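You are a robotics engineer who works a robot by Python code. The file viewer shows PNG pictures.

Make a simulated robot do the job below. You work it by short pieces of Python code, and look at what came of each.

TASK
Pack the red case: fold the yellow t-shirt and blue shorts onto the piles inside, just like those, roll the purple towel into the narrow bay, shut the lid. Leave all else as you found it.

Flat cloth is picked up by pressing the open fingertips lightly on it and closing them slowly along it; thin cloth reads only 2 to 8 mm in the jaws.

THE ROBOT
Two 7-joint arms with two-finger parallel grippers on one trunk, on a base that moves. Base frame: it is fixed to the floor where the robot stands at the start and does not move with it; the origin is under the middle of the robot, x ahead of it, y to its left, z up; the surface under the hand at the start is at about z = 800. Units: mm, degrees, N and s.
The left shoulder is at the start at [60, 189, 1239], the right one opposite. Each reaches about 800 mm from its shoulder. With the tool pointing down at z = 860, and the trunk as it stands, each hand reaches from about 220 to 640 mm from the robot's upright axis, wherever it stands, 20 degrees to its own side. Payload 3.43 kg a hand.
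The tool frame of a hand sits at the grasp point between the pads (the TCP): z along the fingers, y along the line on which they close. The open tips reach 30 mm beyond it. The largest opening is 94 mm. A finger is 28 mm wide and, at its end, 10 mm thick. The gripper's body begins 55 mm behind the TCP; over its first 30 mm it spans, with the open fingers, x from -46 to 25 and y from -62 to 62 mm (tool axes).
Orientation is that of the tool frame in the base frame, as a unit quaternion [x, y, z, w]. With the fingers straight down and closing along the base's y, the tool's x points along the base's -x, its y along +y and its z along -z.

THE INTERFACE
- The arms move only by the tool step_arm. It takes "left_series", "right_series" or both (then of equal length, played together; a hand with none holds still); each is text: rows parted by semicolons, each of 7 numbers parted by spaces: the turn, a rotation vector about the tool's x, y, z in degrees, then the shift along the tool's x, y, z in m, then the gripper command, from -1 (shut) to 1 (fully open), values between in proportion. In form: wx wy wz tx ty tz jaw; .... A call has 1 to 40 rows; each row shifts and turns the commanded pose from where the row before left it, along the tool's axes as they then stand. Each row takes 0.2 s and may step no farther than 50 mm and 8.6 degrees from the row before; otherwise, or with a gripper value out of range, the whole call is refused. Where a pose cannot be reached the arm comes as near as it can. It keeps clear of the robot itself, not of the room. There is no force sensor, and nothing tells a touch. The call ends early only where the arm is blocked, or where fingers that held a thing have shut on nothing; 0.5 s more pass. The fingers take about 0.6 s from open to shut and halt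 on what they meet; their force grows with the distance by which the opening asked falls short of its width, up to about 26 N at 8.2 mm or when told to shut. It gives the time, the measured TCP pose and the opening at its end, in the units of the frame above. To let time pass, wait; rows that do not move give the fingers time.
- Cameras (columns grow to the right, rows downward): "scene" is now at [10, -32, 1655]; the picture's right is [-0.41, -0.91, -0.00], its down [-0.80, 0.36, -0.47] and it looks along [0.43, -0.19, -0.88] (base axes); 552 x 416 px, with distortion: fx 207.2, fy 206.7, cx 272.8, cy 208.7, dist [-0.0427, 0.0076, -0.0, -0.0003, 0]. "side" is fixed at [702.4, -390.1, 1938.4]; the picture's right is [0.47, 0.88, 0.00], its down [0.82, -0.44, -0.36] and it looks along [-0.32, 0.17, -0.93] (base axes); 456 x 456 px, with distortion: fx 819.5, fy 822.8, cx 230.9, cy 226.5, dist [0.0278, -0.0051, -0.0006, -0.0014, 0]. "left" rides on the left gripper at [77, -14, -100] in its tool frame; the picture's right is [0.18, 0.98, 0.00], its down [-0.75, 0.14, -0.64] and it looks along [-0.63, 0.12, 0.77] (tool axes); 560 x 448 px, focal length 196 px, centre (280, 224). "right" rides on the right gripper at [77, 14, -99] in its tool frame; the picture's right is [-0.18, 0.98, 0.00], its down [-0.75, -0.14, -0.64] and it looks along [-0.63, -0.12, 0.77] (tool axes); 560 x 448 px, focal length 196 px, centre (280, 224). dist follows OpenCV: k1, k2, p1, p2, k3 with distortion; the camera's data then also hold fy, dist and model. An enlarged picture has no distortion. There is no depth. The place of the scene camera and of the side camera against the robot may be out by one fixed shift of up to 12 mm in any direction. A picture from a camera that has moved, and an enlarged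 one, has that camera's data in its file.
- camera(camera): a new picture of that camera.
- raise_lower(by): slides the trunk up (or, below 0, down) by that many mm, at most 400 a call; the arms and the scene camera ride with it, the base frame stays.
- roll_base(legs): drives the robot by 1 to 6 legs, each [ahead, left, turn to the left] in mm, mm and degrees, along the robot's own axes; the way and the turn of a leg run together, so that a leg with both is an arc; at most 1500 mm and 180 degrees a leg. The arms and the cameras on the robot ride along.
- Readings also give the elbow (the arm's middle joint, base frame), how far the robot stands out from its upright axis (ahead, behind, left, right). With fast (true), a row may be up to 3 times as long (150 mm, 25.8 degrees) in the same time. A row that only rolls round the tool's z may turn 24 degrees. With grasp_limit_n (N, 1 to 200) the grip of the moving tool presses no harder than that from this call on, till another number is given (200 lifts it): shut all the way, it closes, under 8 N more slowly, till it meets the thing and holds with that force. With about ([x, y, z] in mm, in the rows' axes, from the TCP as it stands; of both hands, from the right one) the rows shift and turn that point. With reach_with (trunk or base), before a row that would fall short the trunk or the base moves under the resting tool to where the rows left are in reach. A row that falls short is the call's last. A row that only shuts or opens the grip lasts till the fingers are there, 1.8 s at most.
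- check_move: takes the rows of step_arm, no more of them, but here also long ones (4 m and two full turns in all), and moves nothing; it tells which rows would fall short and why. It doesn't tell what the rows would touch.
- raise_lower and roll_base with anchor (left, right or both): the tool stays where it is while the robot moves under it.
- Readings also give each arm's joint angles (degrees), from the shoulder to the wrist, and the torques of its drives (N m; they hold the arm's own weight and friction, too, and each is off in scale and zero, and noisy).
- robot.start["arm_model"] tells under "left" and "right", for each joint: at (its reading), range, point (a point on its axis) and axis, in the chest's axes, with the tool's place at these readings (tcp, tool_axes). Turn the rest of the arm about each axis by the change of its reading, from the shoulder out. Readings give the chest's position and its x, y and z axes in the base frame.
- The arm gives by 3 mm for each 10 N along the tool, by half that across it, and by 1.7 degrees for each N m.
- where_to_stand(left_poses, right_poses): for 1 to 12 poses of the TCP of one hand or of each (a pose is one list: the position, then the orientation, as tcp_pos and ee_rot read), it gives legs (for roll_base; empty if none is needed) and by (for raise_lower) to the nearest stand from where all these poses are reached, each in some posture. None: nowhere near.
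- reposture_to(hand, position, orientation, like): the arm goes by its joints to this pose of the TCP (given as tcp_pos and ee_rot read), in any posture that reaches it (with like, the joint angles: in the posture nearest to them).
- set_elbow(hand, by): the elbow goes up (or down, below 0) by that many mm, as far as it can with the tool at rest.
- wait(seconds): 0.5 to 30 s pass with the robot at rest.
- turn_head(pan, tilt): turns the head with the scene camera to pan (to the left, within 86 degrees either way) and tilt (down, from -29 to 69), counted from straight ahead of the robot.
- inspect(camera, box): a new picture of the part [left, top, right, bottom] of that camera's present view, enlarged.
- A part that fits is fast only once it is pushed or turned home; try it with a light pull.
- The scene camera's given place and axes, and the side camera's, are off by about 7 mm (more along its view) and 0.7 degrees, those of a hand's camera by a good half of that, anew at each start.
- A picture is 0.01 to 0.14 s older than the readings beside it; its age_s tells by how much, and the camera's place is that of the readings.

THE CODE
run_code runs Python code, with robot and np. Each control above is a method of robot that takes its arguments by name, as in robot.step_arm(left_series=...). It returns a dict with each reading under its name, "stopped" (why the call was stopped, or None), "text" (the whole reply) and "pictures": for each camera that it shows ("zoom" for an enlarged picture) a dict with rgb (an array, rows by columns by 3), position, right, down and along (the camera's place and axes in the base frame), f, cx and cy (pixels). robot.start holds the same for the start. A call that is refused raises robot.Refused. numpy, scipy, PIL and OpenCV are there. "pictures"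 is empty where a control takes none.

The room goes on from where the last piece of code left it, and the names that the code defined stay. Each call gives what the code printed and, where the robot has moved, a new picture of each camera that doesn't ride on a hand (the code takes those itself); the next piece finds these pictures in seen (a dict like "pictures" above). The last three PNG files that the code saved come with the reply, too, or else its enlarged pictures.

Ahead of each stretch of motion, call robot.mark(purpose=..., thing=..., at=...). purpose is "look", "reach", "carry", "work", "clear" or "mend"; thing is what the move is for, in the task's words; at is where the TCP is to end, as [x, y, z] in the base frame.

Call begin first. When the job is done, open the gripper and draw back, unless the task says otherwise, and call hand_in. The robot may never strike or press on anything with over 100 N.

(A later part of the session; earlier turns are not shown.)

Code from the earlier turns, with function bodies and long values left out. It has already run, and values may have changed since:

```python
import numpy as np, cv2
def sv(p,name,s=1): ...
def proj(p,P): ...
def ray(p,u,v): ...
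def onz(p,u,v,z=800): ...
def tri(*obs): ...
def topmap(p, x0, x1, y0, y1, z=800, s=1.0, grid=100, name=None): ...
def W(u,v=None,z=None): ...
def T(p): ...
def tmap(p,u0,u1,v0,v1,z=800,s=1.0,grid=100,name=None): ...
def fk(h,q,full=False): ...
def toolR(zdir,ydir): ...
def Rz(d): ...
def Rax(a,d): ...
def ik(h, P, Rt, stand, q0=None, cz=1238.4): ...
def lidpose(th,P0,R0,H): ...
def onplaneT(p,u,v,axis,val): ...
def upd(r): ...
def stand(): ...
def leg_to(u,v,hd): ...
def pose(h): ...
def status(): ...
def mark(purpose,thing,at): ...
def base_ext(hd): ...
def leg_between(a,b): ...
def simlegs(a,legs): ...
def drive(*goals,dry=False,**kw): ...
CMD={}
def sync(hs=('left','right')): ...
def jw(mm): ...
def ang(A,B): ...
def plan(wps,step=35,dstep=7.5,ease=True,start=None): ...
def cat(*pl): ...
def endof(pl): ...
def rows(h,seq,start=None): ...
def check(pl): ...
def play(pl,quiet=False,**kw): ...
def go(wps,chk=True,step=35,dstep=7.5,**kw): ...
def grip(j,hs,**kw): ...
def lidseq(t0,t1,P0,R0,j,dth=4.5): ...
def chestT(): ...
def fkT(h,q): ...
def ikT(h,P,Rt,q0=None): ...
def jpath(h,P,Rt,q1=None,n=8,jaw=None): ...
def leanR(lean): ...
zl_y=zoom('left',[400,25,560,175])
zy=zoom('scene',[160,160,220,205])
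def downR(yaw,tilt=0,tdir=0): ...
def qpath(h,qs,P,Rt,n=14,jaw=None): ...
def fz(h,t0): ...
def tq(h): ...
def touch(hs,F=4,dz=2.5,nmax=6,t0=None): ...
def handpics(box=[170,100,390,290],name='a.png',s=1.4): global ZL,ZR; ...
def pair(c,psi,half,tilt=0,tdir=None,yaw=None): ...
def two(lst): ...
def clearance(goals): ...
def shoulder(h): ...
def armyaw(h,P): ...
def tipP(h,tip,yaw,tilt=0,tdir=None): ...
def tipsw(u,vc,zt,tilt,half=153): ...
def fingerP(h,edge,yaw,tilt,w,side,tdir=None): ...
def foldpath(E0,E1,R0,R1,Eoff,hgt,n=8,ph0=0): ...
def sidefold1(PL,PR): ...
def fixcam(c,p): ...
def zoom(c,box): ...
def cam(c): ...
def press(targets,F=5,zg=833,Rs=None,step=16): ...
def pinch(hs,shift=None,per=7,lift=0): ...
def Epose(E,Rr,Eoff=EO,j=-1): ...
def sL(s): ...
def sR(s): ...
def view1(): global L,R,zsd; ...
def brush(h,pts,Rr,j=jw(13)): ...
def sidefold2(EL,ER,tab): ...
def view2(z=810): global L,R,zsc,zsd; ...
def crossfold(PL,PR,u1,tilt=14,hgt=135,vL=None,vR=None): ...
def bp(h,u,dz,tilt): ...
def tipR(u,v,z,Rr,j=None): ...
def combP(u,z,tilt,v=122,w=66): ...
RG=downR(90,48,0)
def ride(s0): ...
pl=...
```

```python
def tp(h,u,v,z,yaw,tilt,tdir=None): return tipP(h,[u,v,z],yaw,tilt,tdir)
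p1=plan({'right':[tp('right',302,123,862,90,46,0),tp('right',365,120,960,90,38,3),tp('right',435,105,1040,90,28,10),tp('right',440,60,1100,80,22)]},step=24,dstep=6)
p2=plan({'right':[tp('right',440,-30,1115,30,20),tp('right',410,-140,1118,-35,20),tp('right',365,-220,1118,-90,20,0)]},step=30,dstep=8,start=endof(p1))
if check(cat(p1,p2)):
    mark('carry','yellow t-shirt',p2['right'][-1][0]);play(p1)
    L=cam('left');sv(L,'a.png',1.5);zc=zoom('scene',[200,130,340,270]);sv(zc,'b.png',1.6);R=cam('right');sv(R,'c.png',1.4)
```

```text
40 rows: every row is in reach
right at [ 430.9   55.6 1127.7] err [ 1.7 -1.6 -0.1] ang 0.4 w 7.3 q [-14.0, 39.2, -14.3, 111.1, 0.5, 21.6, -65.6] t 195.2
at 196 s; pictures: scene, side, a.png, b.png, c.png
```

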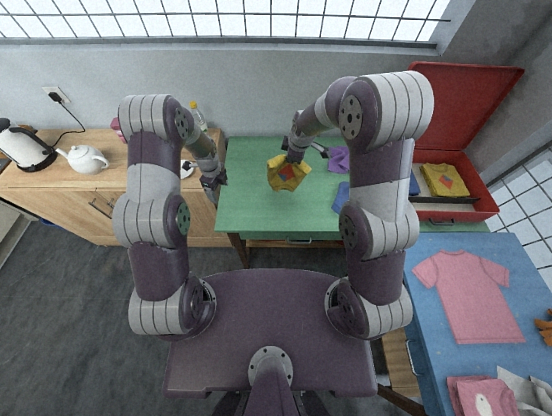

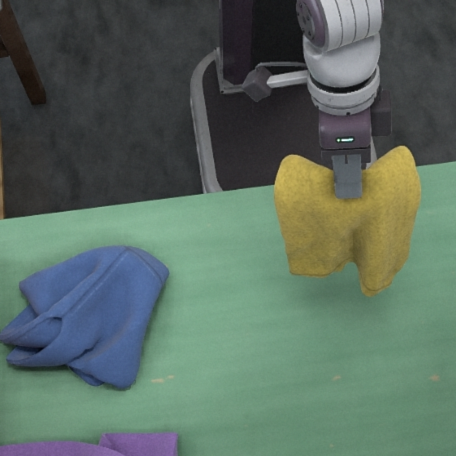

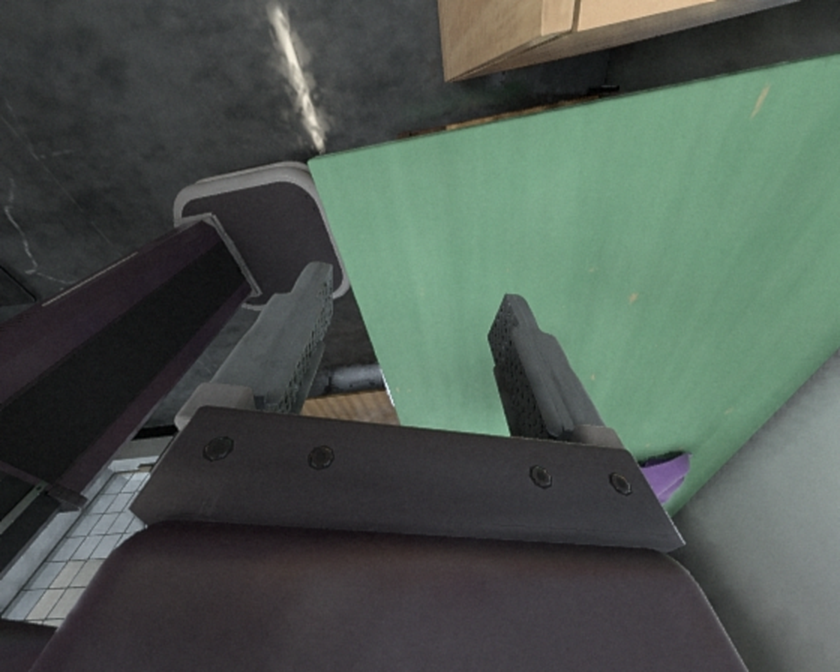

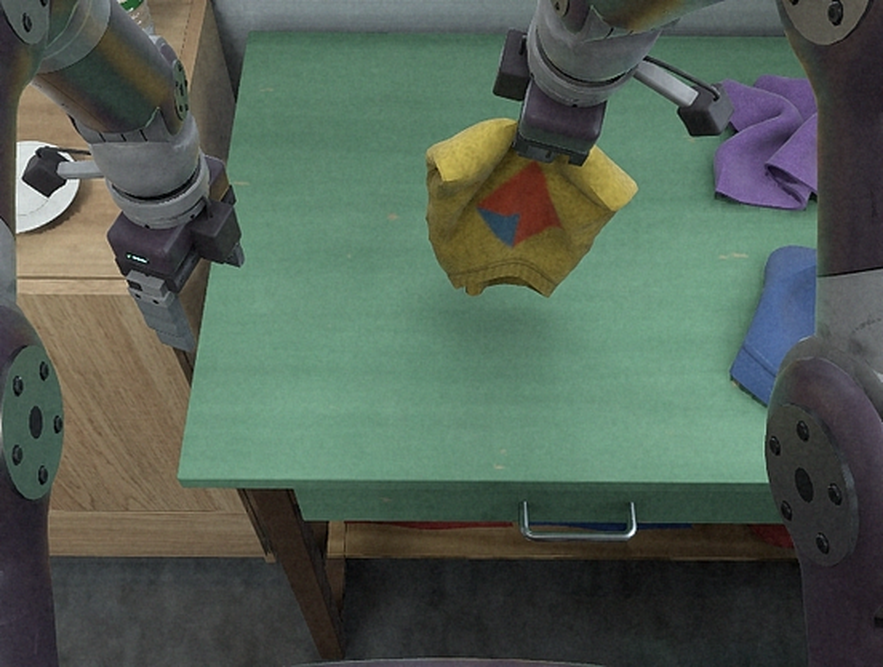

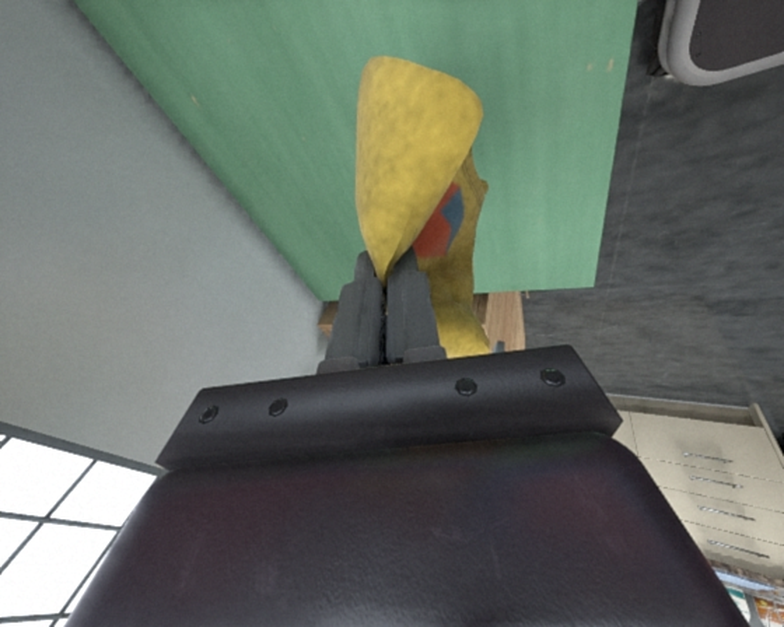

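```python
play(p2)
s0=stand();print(clearance([(186,-215,0)]))
mark('carry','yellow t-shirt',[652,-555,1146])
drive((186,-215,0));ride(s0)
R=cam('right');sv(R,'a.png',1.6);zc=zoom('scene',[300,130,460,290]);sv(zc,'b.png',1.6)
```

```text
right at [ 355.6 -221.8 1145.1] err [ 0.9 -1.8 -1.1] ang 0.1 w 6.9 q [25.5, 27.3, -8.5, 119.5, 20.1, 24.8, 48.0] t 200.8
{'left leg': 161, 'blue leg': 41}
('umax 414 vmin -422 vmax 321', array([ 186., -215.]), 0.0)
t 204.1 stand [ 186.  -216.9   -0.1] chest z 1237.1
left [677.1 -14.  999.1] z [-0.0, 0.0, -1.0] y [0.94, -0.35, -0.0] w 79.9 q [2.0, 45.9, 5.2, 98.2, -0.3, 30.6, -112.3]
right [ 646.7 -563.9 1144.7] z [0.34, -0.0, -0.94] y [0.94, -0.01, 0.34] w 6.9 q [25.5, 27.3, -8.5, 119.5, 20.0, 24.8, 48.1]
at 205 s; pictures: scene, side, a.png, b.png
```

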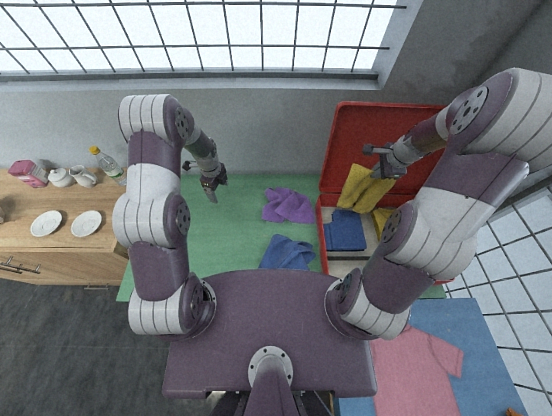

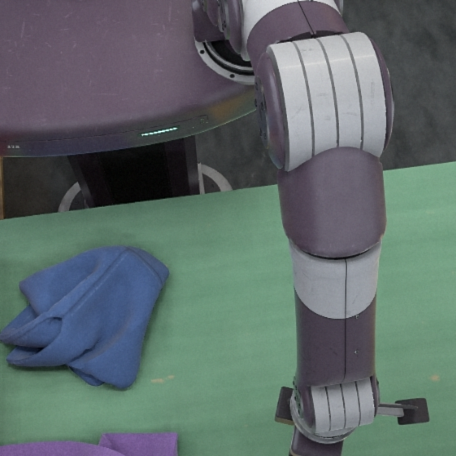

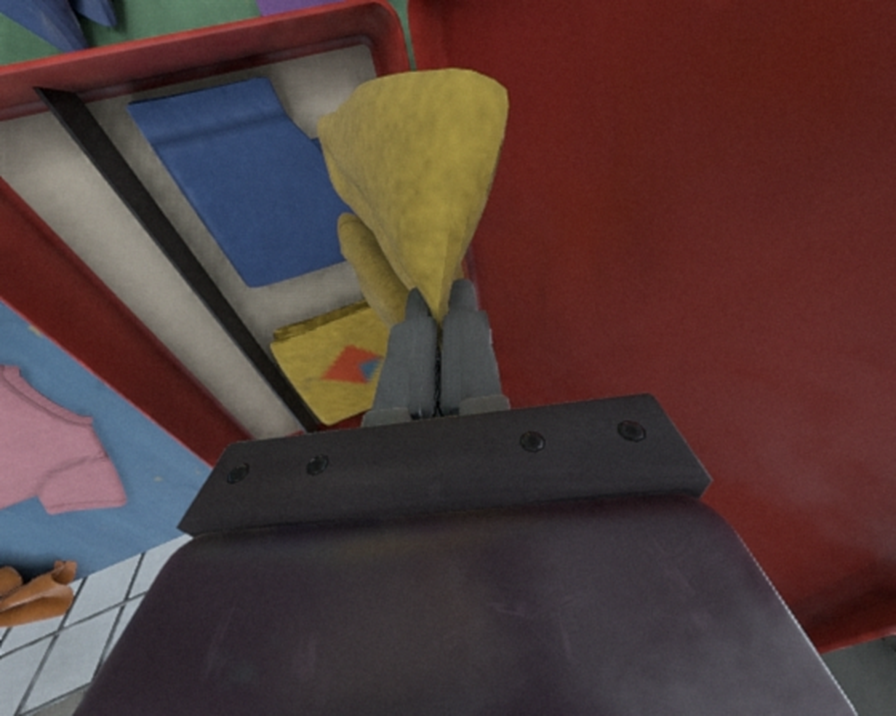

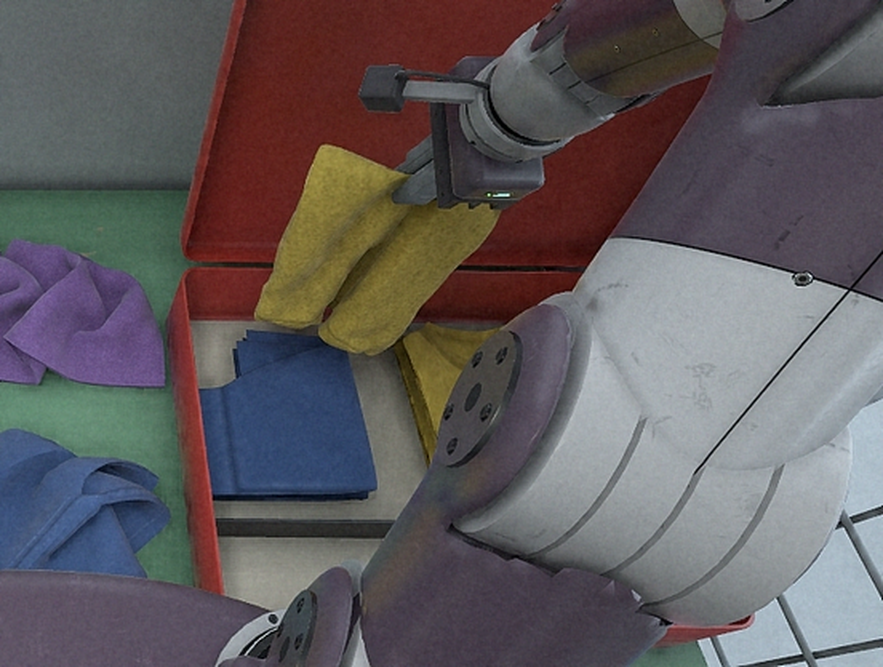

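```python
zr1=zoom('right',[150,175,260,275]);sv(zr1,'a.png',1.7)
zr2=zoom('right',[10,25,240,195]);sv(zr2,'b.png',1.9)
print(T(zr1['position']))
a=tmap(R,330,760,-920,-400,z=830,s=1.9,grid=50);sv(a,'c.png')
```

```text
[ 628.3 -484.8 1244.5]
at 206 s; pictures: a.png, b.png, c.png
```

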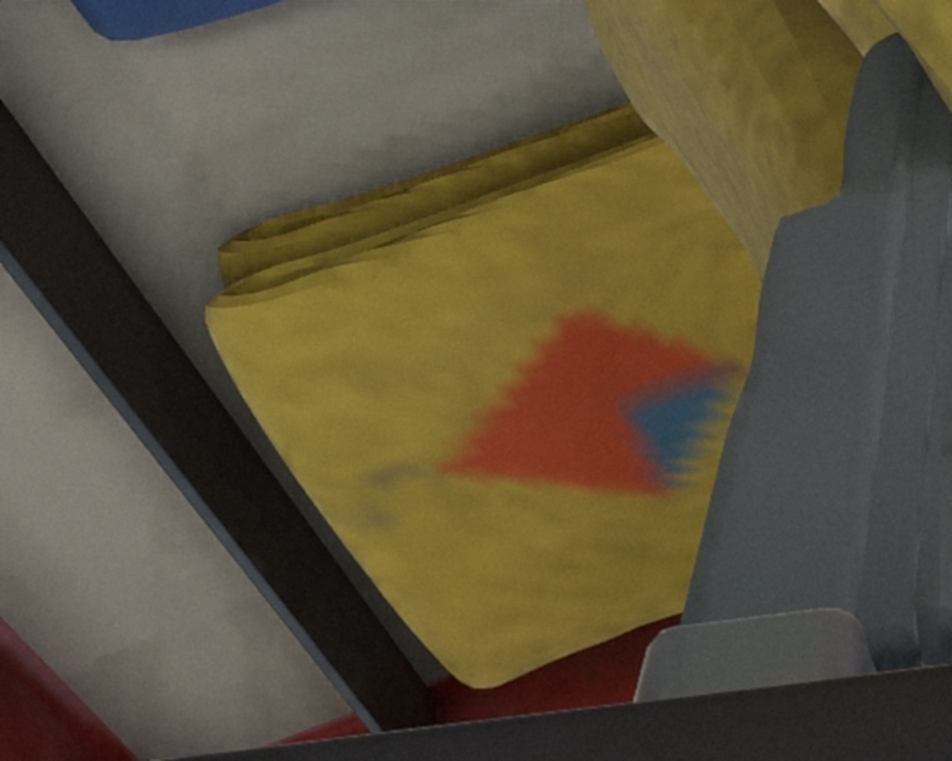

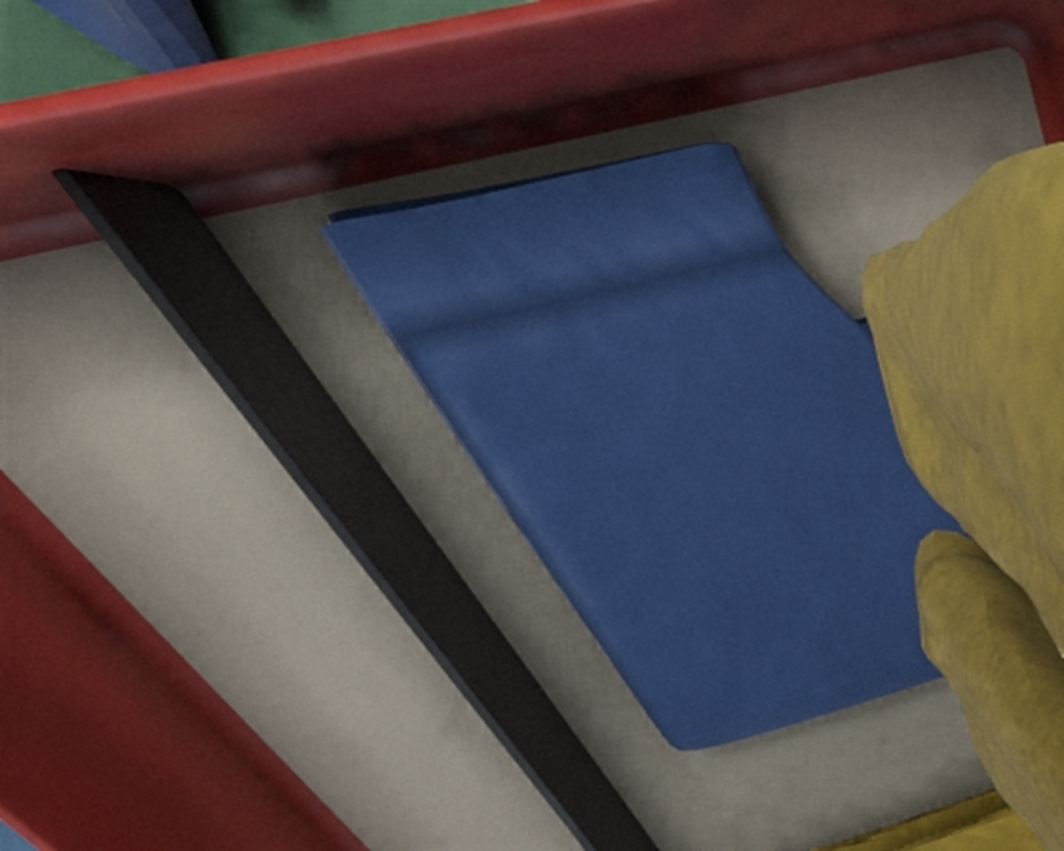

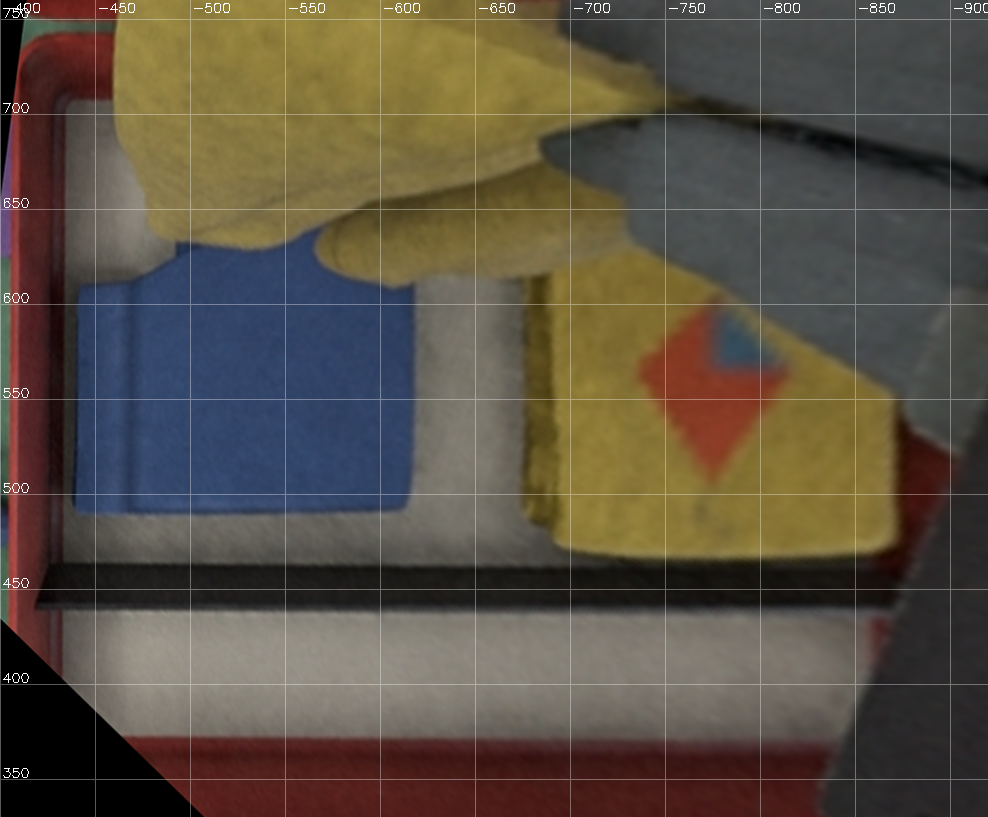

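```python
for nm,a,b,c in [('kite tip',(440,468),(672,282),(812,343)),('kite left',(578,311),(664,420),(550,437)),('kite right',(668,492),(465,480),(630,200)),('kite mid',(623,408),(560,462),(600,320))]:
    o=[(zr1,a[0]/1.7,a[1]/1.7),(zy,c[0]/2,c[1]/2),(zl_y,b[0]/2,b[1]/2)]
    X,e=tri(*o);X2,e2=tri(o[0],o[1]);print(nm,T(X),e,T(X2),e2)
for zz in (835,845,855):
    print(zz,[T(onz(zr1,a/1.7,b/1.7,zz))[:2] for a,b in [(208,310),(478,688),(660,140),(680,612),(578,311),(668,492)]])
for zz in (860,870):print('divider top',zz,T(onz(zr2,58/1.9,173/1.9,zz)),T(onz(zr2,585/1.9,845/1.9,zz)),T(onz(zr1,378/1.7,730/1.7,zz)))
for zz in (806,812):print('divider foot',zz,T(onz(zr2,205/1.9,218/1.9,zz)),T(onz(zr2,655/1.9,845/1.9,zz)),'floor corner',T(onz(zr2,1018/1.9,47/1.9,zz)),'floor right',T(onz(zr1,355/1.7,717/1.7,zz)))
print('front wall foot',T(onz(zr2,0,470/1.9,808)),'rim',T(onz(zr2,0,105/1.9,897)),T(onz(zr2,540/1.9,0,897)))
```

```text
kite tip [ 515.9 -764.2  842.2] [5.9, 6.0, 7.1] [ 513.7 -757.9  856.5] [1.8, 1.8]
kite left [ 572.7 -722.1  850.4] [3.0, 5.9, 7.1] [ 571.7 -719.4  861. ] [1.3, 1.3]
kite right [ 576.5 -806.2  842.8] [7.6, 6.6, 7.2] [ 571.5 -795.3  861.5] [2.5, 2.5]
kite mid [ 574.4 -767.3  840.8] [6.7, 6.4, 7.6] [ 570.4 -758.8  858.8] [1.4, 1.4]
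835 [array([ 477.1, -692.1]), array([ 477.9, -865.5]), array([ 611.2, -688.7]), array([ 552.2, -867.6]), array([ 568. , -733.8]), array([ 567.6, -813.4])]
845 [array([ 480.8, -687. ]), array([ 481.6, -856.2]), array([ 611.6, -683.7]), array([ 554. , -858.2]), array([ 569.5, -727.7]), array([ 569.1, -805.3])]
855 [array([ 484.5, -681.9]), array([ 485.3, -846.9]), array([ 612. , -678.8]), array([ 555.9, -848.9]), array([ 571. , -721.6]), array([ 570.6, -797.3])]
divider top 860 [ 454.6 -423.8  860. ] [ 453.1 -628.9  860. ] [ 452.8 -843.2  860. ]
divider top 870 [ 459.1 -425.4  870. ] [ 457.7 -625.1  870. ] [ 457.4 -833.9  870. ]
divider foot 806 [ 456.2 -430.5  806. ] [ 453.4 -659.4  806. ] floor corner [ 712.  -432.8  806. ] floor right [ 424.5 -883.   806. ]
divider foot 812 [ 458.5 -431.3  812. ] [ 455.8 -657.   812. ] floor corner [ 710.9 -433.6  812. ] floor right [ 427.3 -877.6  812. ]
front wall foot [ 359.4 -475.4  808. ] rim [ 470.6 -418.   897. ] [ 585.1 -418.5  897. ]
at 206 s; pictures: none, as the robot has not moved
```

```python
def tr(u,v,z,tilt,j=None): return (*tp('right',u,v,z,-90,tilt,0),j)
VY=-770
p1=plan({'right':[tr(675,-690,1108,22),tr(692,VY,1075,25),tr(695,VY,1050,25)]},step=26)
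p2=plan({'right':[tr(688,VY,1030,26),tr(640,VY,978,31),tr(570,VY,912,39),tr(522,VY,876,45),tr(508,VY,868,46)]},step=17,start=endof(p1))
if check(cat(p1,p2)):
    mark('carry','yellow t-shirt',p2['right'][-1][0]);play(p1)
    R=cam('right');sv(R,'a.png',1.6);zc=zoom('scene',[320,140,480,300]);sv(zc,'b.png',1.6)
```

```text
29 rows: every row is in reach
right at [ 683.8 -768.7 1076.4] err [ 1.5  1.3 -0.8] ang 0.3 w 6.6 q [46.1, 56.0, -8.8, 82.3, 30.8, 36.7, 20.8] t 209.4
at 210 s; pictures: scene, side, a.png, b.png
```

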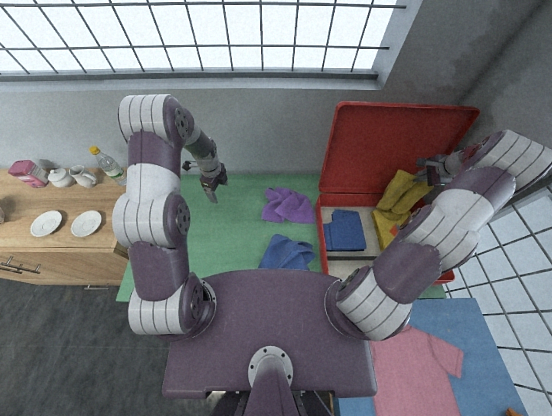

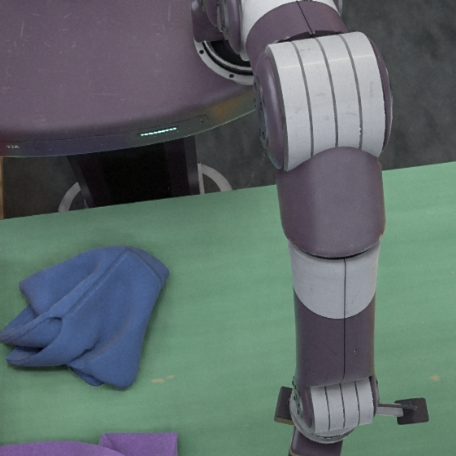

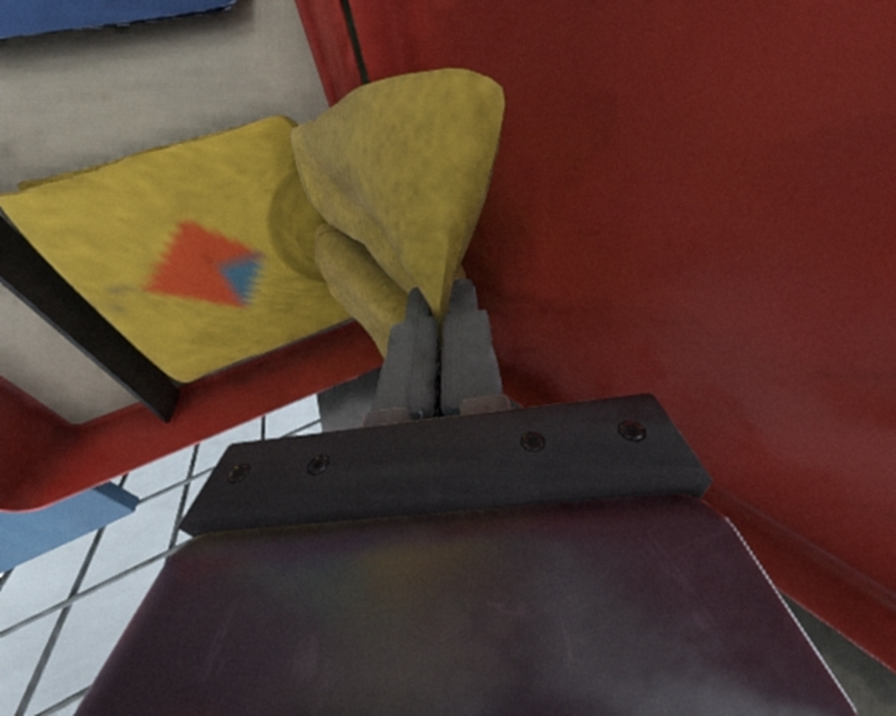

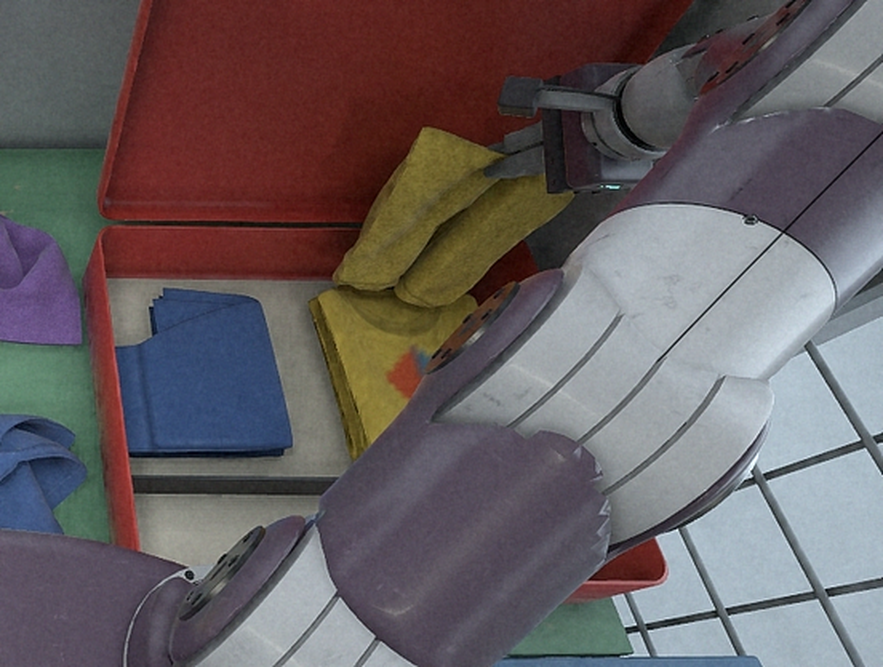

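```python
p2=plan({'right':[tr(697,VY,1030,26),tr(678,VY,1008,28),tr(635,VY,968,32),tr(570,VY,910,39),tr(524,VY,878,45),tr(510,VY,870,46)]},step=16)
if check(p2):
    play(p2)
    R=cam('right');sv(R,'a.png',1.6);zc=zoom('scene',[330,170,450,290]);sv(zc,'b.png',1.6)
```

```text
19 rows: every row is in reach
right at [ 489.6 -769.8  890.9] err [1.2 0.2 0.1] ang 0.6 w 6.6 q [75.4, 64.2, 16.4, 91.5, 96.3, 44.3, -78.8] t 214.1
at 214 s; pictures: scene, side, a.png, b.png
```

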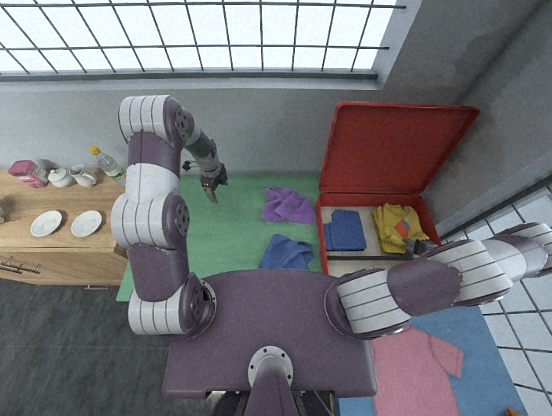

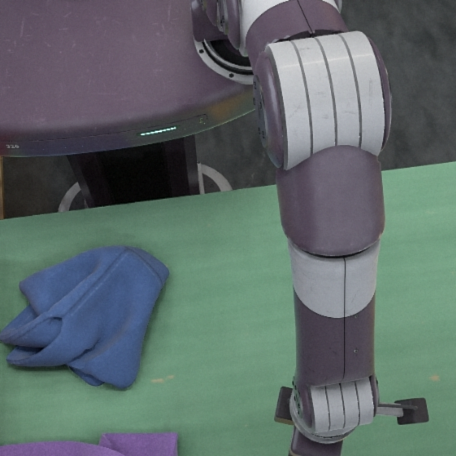

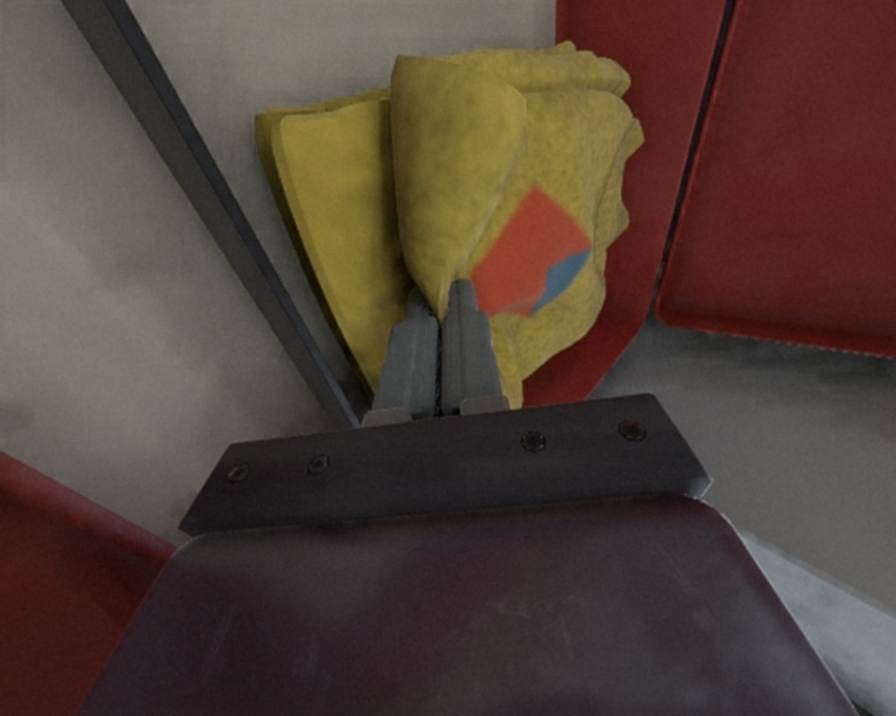

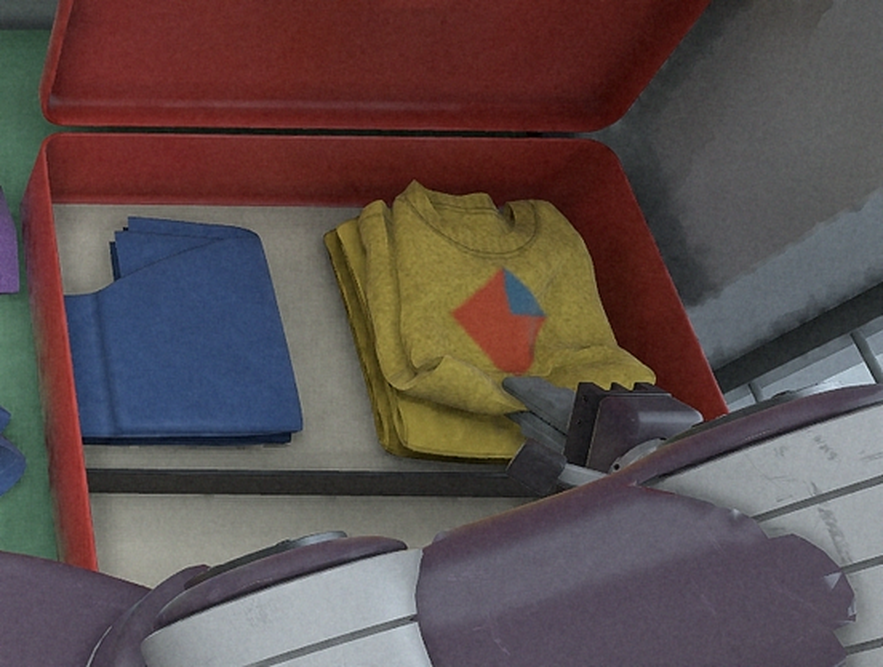

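```python
p0=plan({'right':[tr(502,VY,872,52)]},step=10,dstep=4)
P,Rr,_=p0['right'][-1]
up=Rr[:,1]*np.sign(Rr[2,1])
p1={'right':[(P+up*4,Rr,jw(16)),(P+up*9,Rr,jw(26))]}
p2=plan({'right':[(P+up*10-Rr[:,2]*35,Rr),(P+up*30-Rr[:,2]*60,downR(-90,45,0))]},step=14,start=endof(p1))
if check(cat(p0,p1,p2)):
    mark('clear','yellow t-shirt',p2['right'][-1][0]);play(cat(p0,p1,p2))
    R=cam('right');sv(R,'a.png',1.6);zc=zoom('scene',[355,185,445,275]);sv(zc,'b.png',1.6)
```

```text
12 rows: every row is in reach
right at [ 450.3 -770.8  950.1] err [ 0.7 -0.8 -0.9] ang 0.4 w 26.1 q [81.0, 52.9, 16.5, 100.4, 88.4, 44.5, -75.7] t 217.2
at 217 s; pictures: scene, side, a.png, b.png
```

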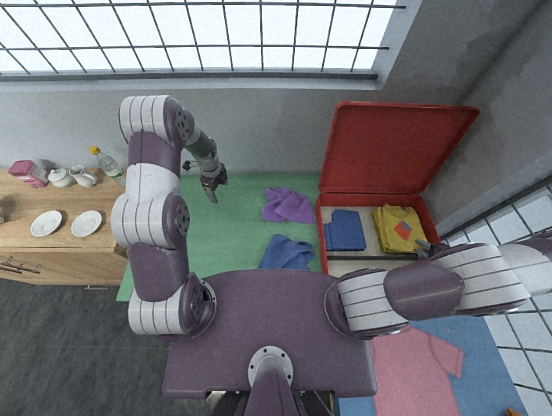

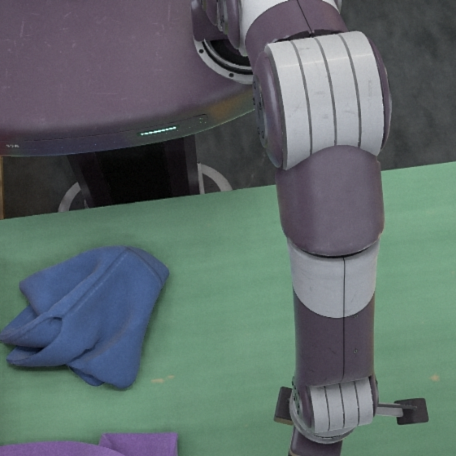

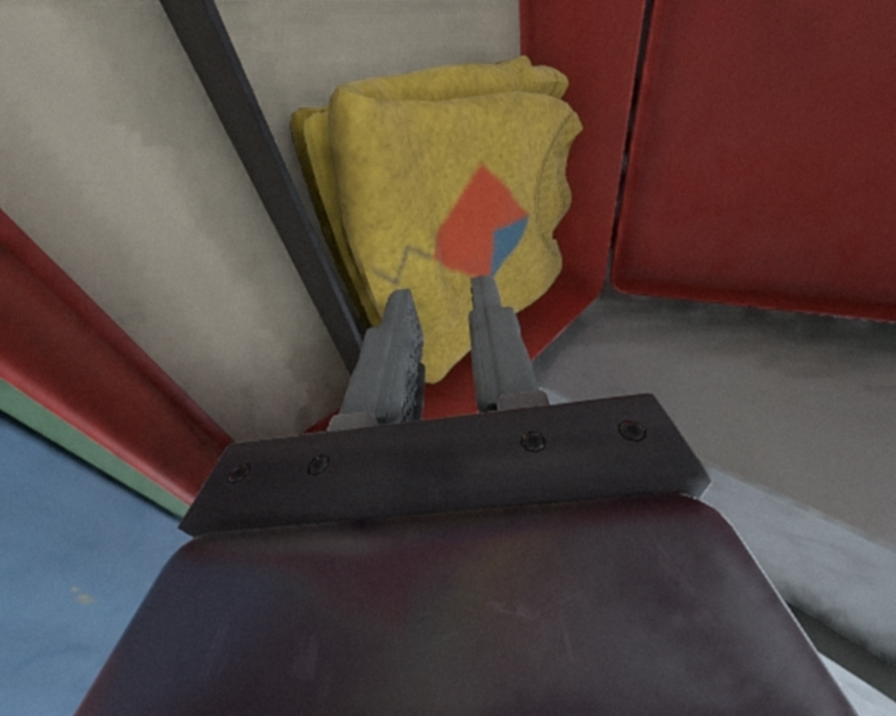

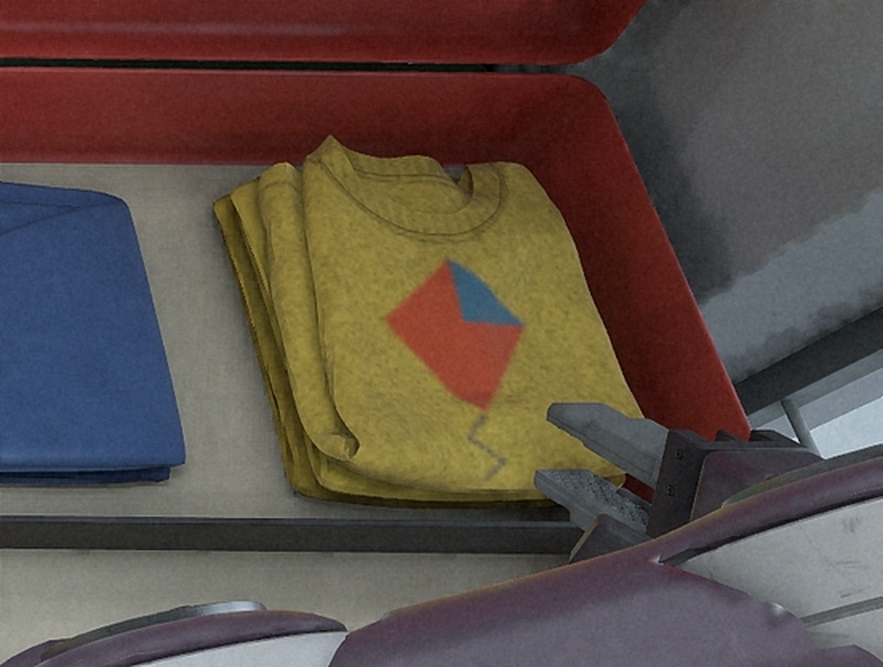

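```python
zr3=zoom('right',[170,20,390,250]);sv(zr3,'a.png',1.9)
for nm,a,b in [('kite left',(483,165),(385,320)),('kite top',(529,215),(448,258)),('kite mid',(493,229),(463,320)),('kite tip',(435,257),(486,411)),('collar L',(582,127),(331,135)),('zig',(396,282),(504,463))]:
    X,e=tri((R,a[0]/1.6,a[1]/1.6),(zc,b[0]/1.6,b[1]/1.6));print(nm,T(X),e)
a=tmap(R,440,740,-900,-640,z=872,s=2.2,grid=25);b=tmap(zc,440,740,-900,-640,z=872,s=2.2,grid=25);sv(np.hstack([a,b]),'b.png')
```

```text
kite left [ 560.8 -724.8  880.3] [5.0, 5.0]
kite top [ 592.  -763.5  893.5] [4.1, 4.1]
kite mid [ 554.2 -760.7  891.2] [3.8, 3.8]
kite tip [ 502.2 -758.6  888.3] [4.8, 4.8]
collar L [ 682.  -726.3  883. ] [4.0, 4.0]
zig [ 477.  -765.5  877.9] [5.1, 5.1]
at 217 s; pictures: a.png, b.png
```

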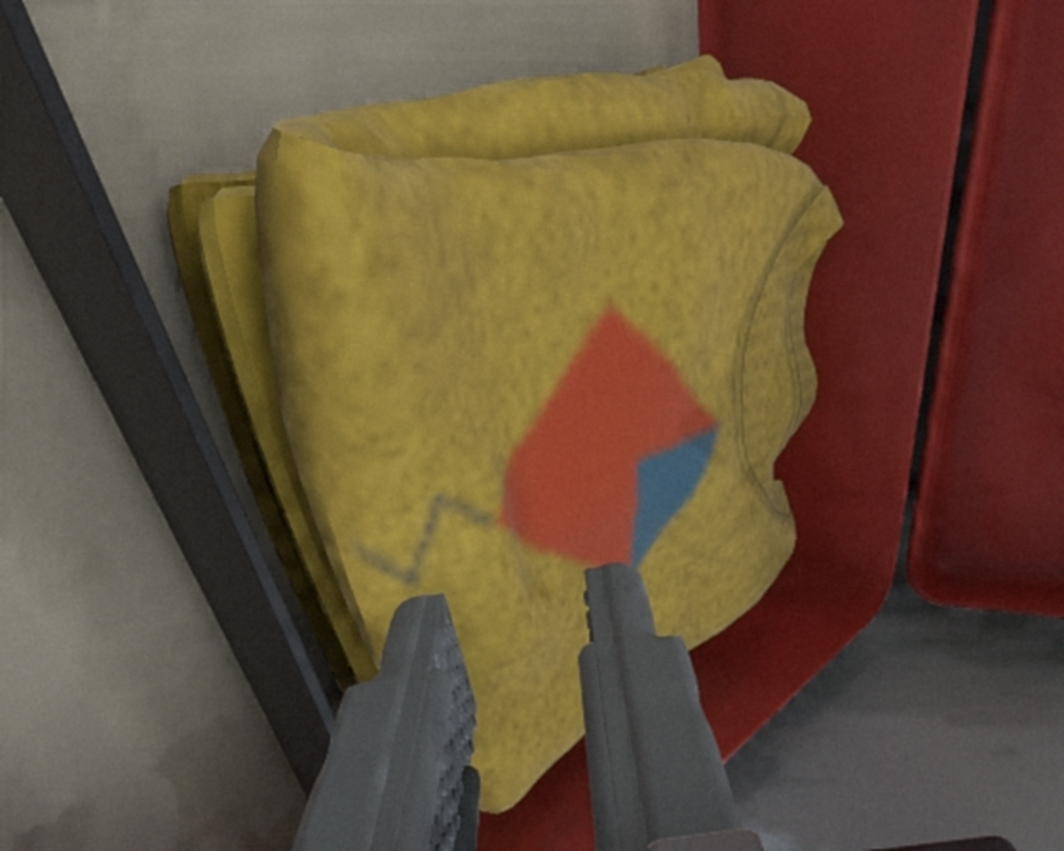

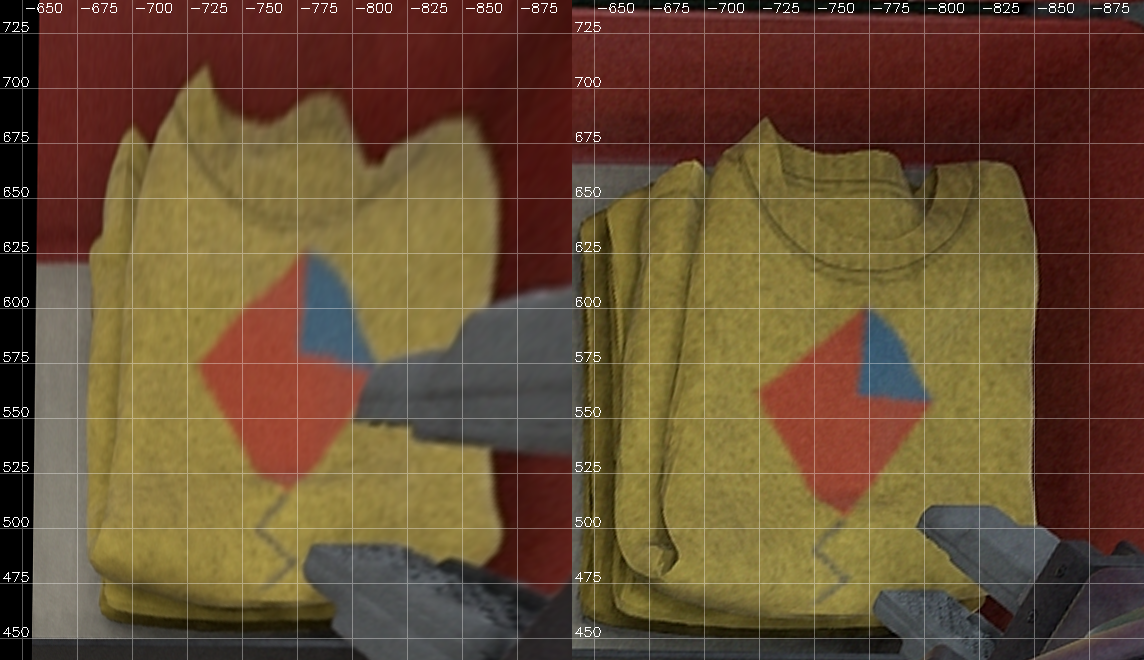

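```python
Rp=downR(0)
pl=plan({'right':[([520,-768,965],downR(-55,22,-10),jw(22)),([585,-767,945],downR(-10,4,-30),jw(20)),([595,-767,925],Rp,jw(20))]},step=30,dstep=8.3)
if check(pl):
    mark('work','yellow t-shirt',[595,-767,897]);play(pl)
    t0=tq('right')
    go({'right':[([595,-767,899],Rp)]},step=12,chk=False);print(fz('right',t0))
    R=cam('right');sv(R,'a.png',1.4)
```

```text
14 rows: every row is in reach
right at [ 596.2 -766.6  924.3] err [ 1.2  0.4 -0.7] ang 0.4 w 20.1 q [46.0, 70.6, -5.2, 77.1, 0.1, 37.6, -46.5] t 220.7
right at [ 596.2 -766.6  899.3] err [1.2 0.4 0.3] ang 0.2 w 19.8 q [46.0, 74.1, -4.6, 74.3, 0.1, 36.2, -46.4] t 221.9
1.3767057827656222
at 222 s; pictures: scene, side, a.png
```

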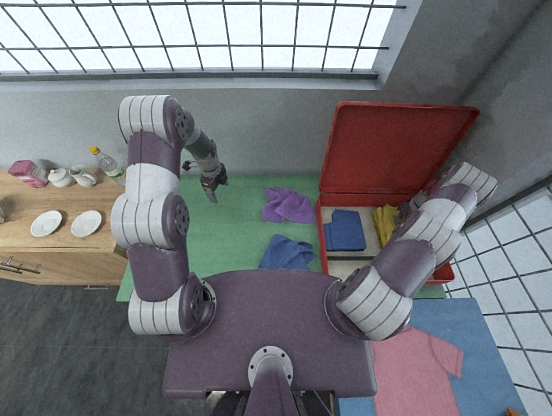

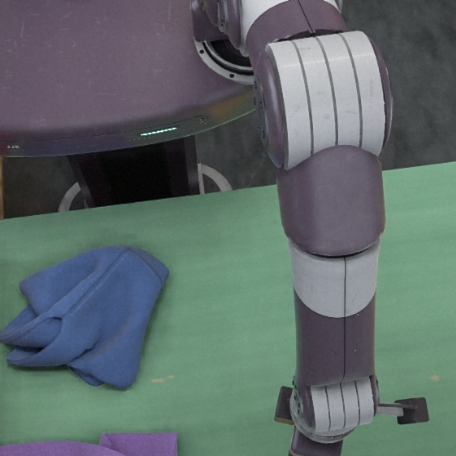

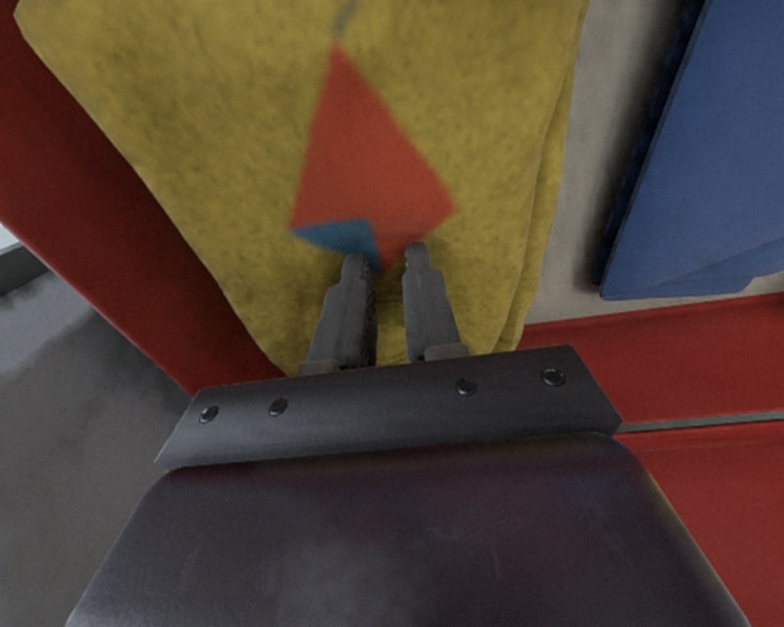

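```python
play({'right':[([595,-767,z_],Rp,jw(w_)) for z_,w_ in [(896,24),(894,34),(893,46),(892,58),(892,70)]]});print(fz('right',t0))
mark('clear','yellow t-shirt',[540,-690,1010])
go({'right':[([595,-767,935],Rp),([570,-730,985],Rp),([540,-690,1010],Rp)]},step=30)
R=cam('right');sv(R,'a.png',1.6);zc=zoom('scene',[355,185,445,275]);sv(zc,'b.png',1.6)
```

```text
Traceback (most recent call last):
  File "code98", line 2, in <module>
    play({'right':[([595,-767,z_],Rp,jw(w_)) for z_,w_ in [(896,24),(894,34),(893,46),(892,58),(892,70)]]});print(fz('right',t0))
    ~~~~^^^^^^^^^^^^^^^^^^^^^^^^^^^^^^^^^^^^^^^^^^^^^^^^^^^^^^^^^^^^^^^^^^^^^^^^^^^^^^^^^^^^^^^^^^^^^^^^^^^
  File "code19", line 48, in play
    r=upd(robot.step_arm(**{h+'_series':rows(h,s) for h,s in ch.items()},**kw))
                                        ~~~~^^^^^
  File "code19", line 38, in rows
    w=np.degrees(Rot.from_matrix(Rm.T@r).as_rotvec());t=Rm.T@(p-P)/1000
                                                              ~^~
TypeError: unsupported operand type(s) for -: 'list' and 'list'
at 222 s; pictures: none, as the robot has not moved
```

```python
play({'right':[(np.array([595,-767,z_],float),Rp,jw(w_)) for z_,w_ in [(896,24),(894,34),(893,46),(892,58),(892,70)]]});print(fz('right',t0))
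mark('clear','yellow t-shirt',[540,-690,1010])
go({'right':[([595,-767,935],Rp),([570,-730,985],Rp),([540,-690,1010],Rp)]},step=30)
R=cam('right');sv(R,'a.png',1.6);zc=zoom('scene',[355,185,445,275]);sv(zc,'b.png',1.6)
```

```text
right at [ 596.2 -765.2  893.6] err [1.2 1.8 1.6] ang 0.4 w 69.6 q [45.8, 75.0, -4.5, 73.6, -0.3, 35.9, -45.9] t 223.0
3.280008926817567
7 rows: every row is in reach
right at [ 541.5 -689.5 1010.2] err [1.5 0.5 0.2] ang 0.3 w 70.3 q [43.9, 44.3, 1.1, 106.2, -0.5, 28.3, -43.8] t 225.0
at 225 s; pictures: scene, side, a.png, b.png
```

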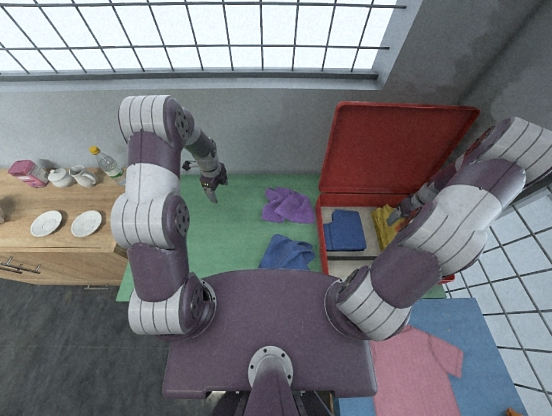

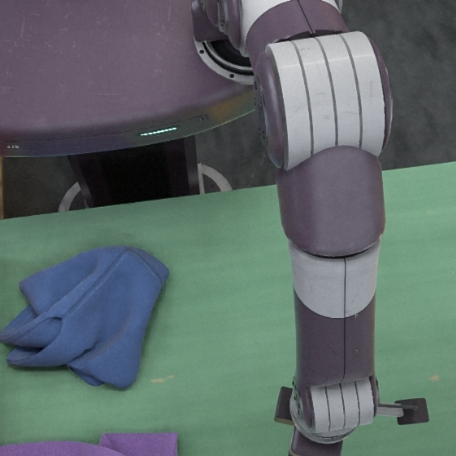

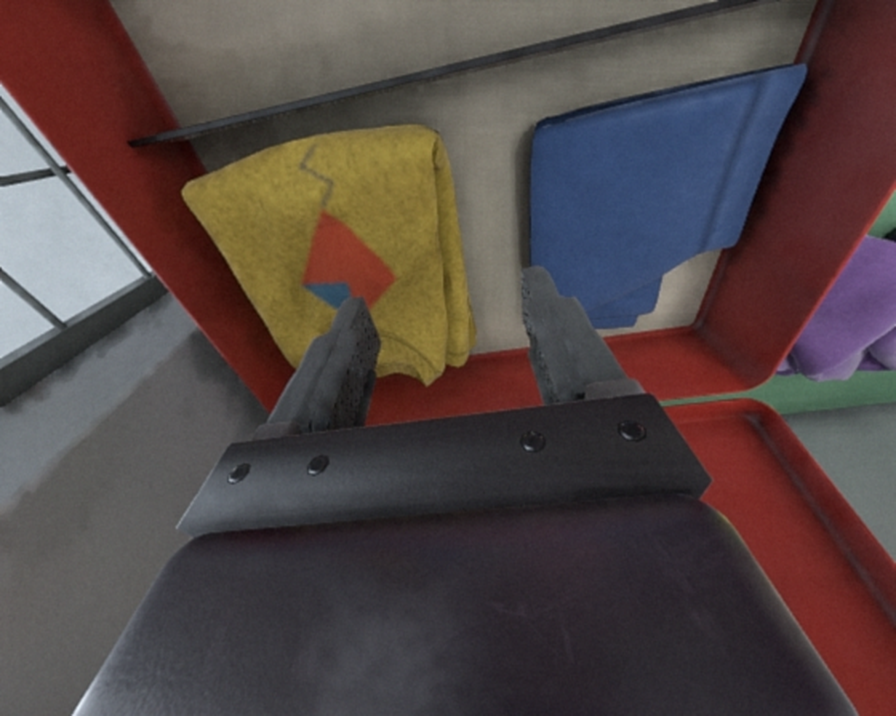

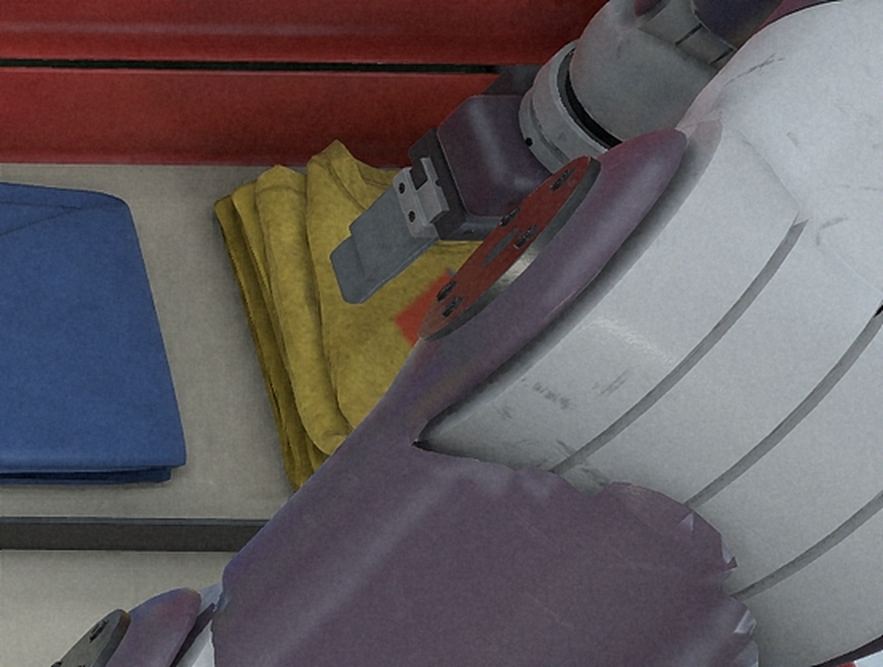

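```python
zp1=zoom('right',[315,25,515,215]);sv(zp1,'a.png',2);Rpile=R
zp2=zoom('scene',[316,200,376,258]);sv(zp2,'b.png',1.7)
a=tmap(zp1,460,730,-650,-410,z=826,s=2.4,grid=20);b=tmap(zp2,460,730,-650,-410,z=826,s=2.4,grid=20);sv(np.hstack([a,b]),'c.png')
```

```text
at 225 s; pictures: a.png, b.png, c.png
```

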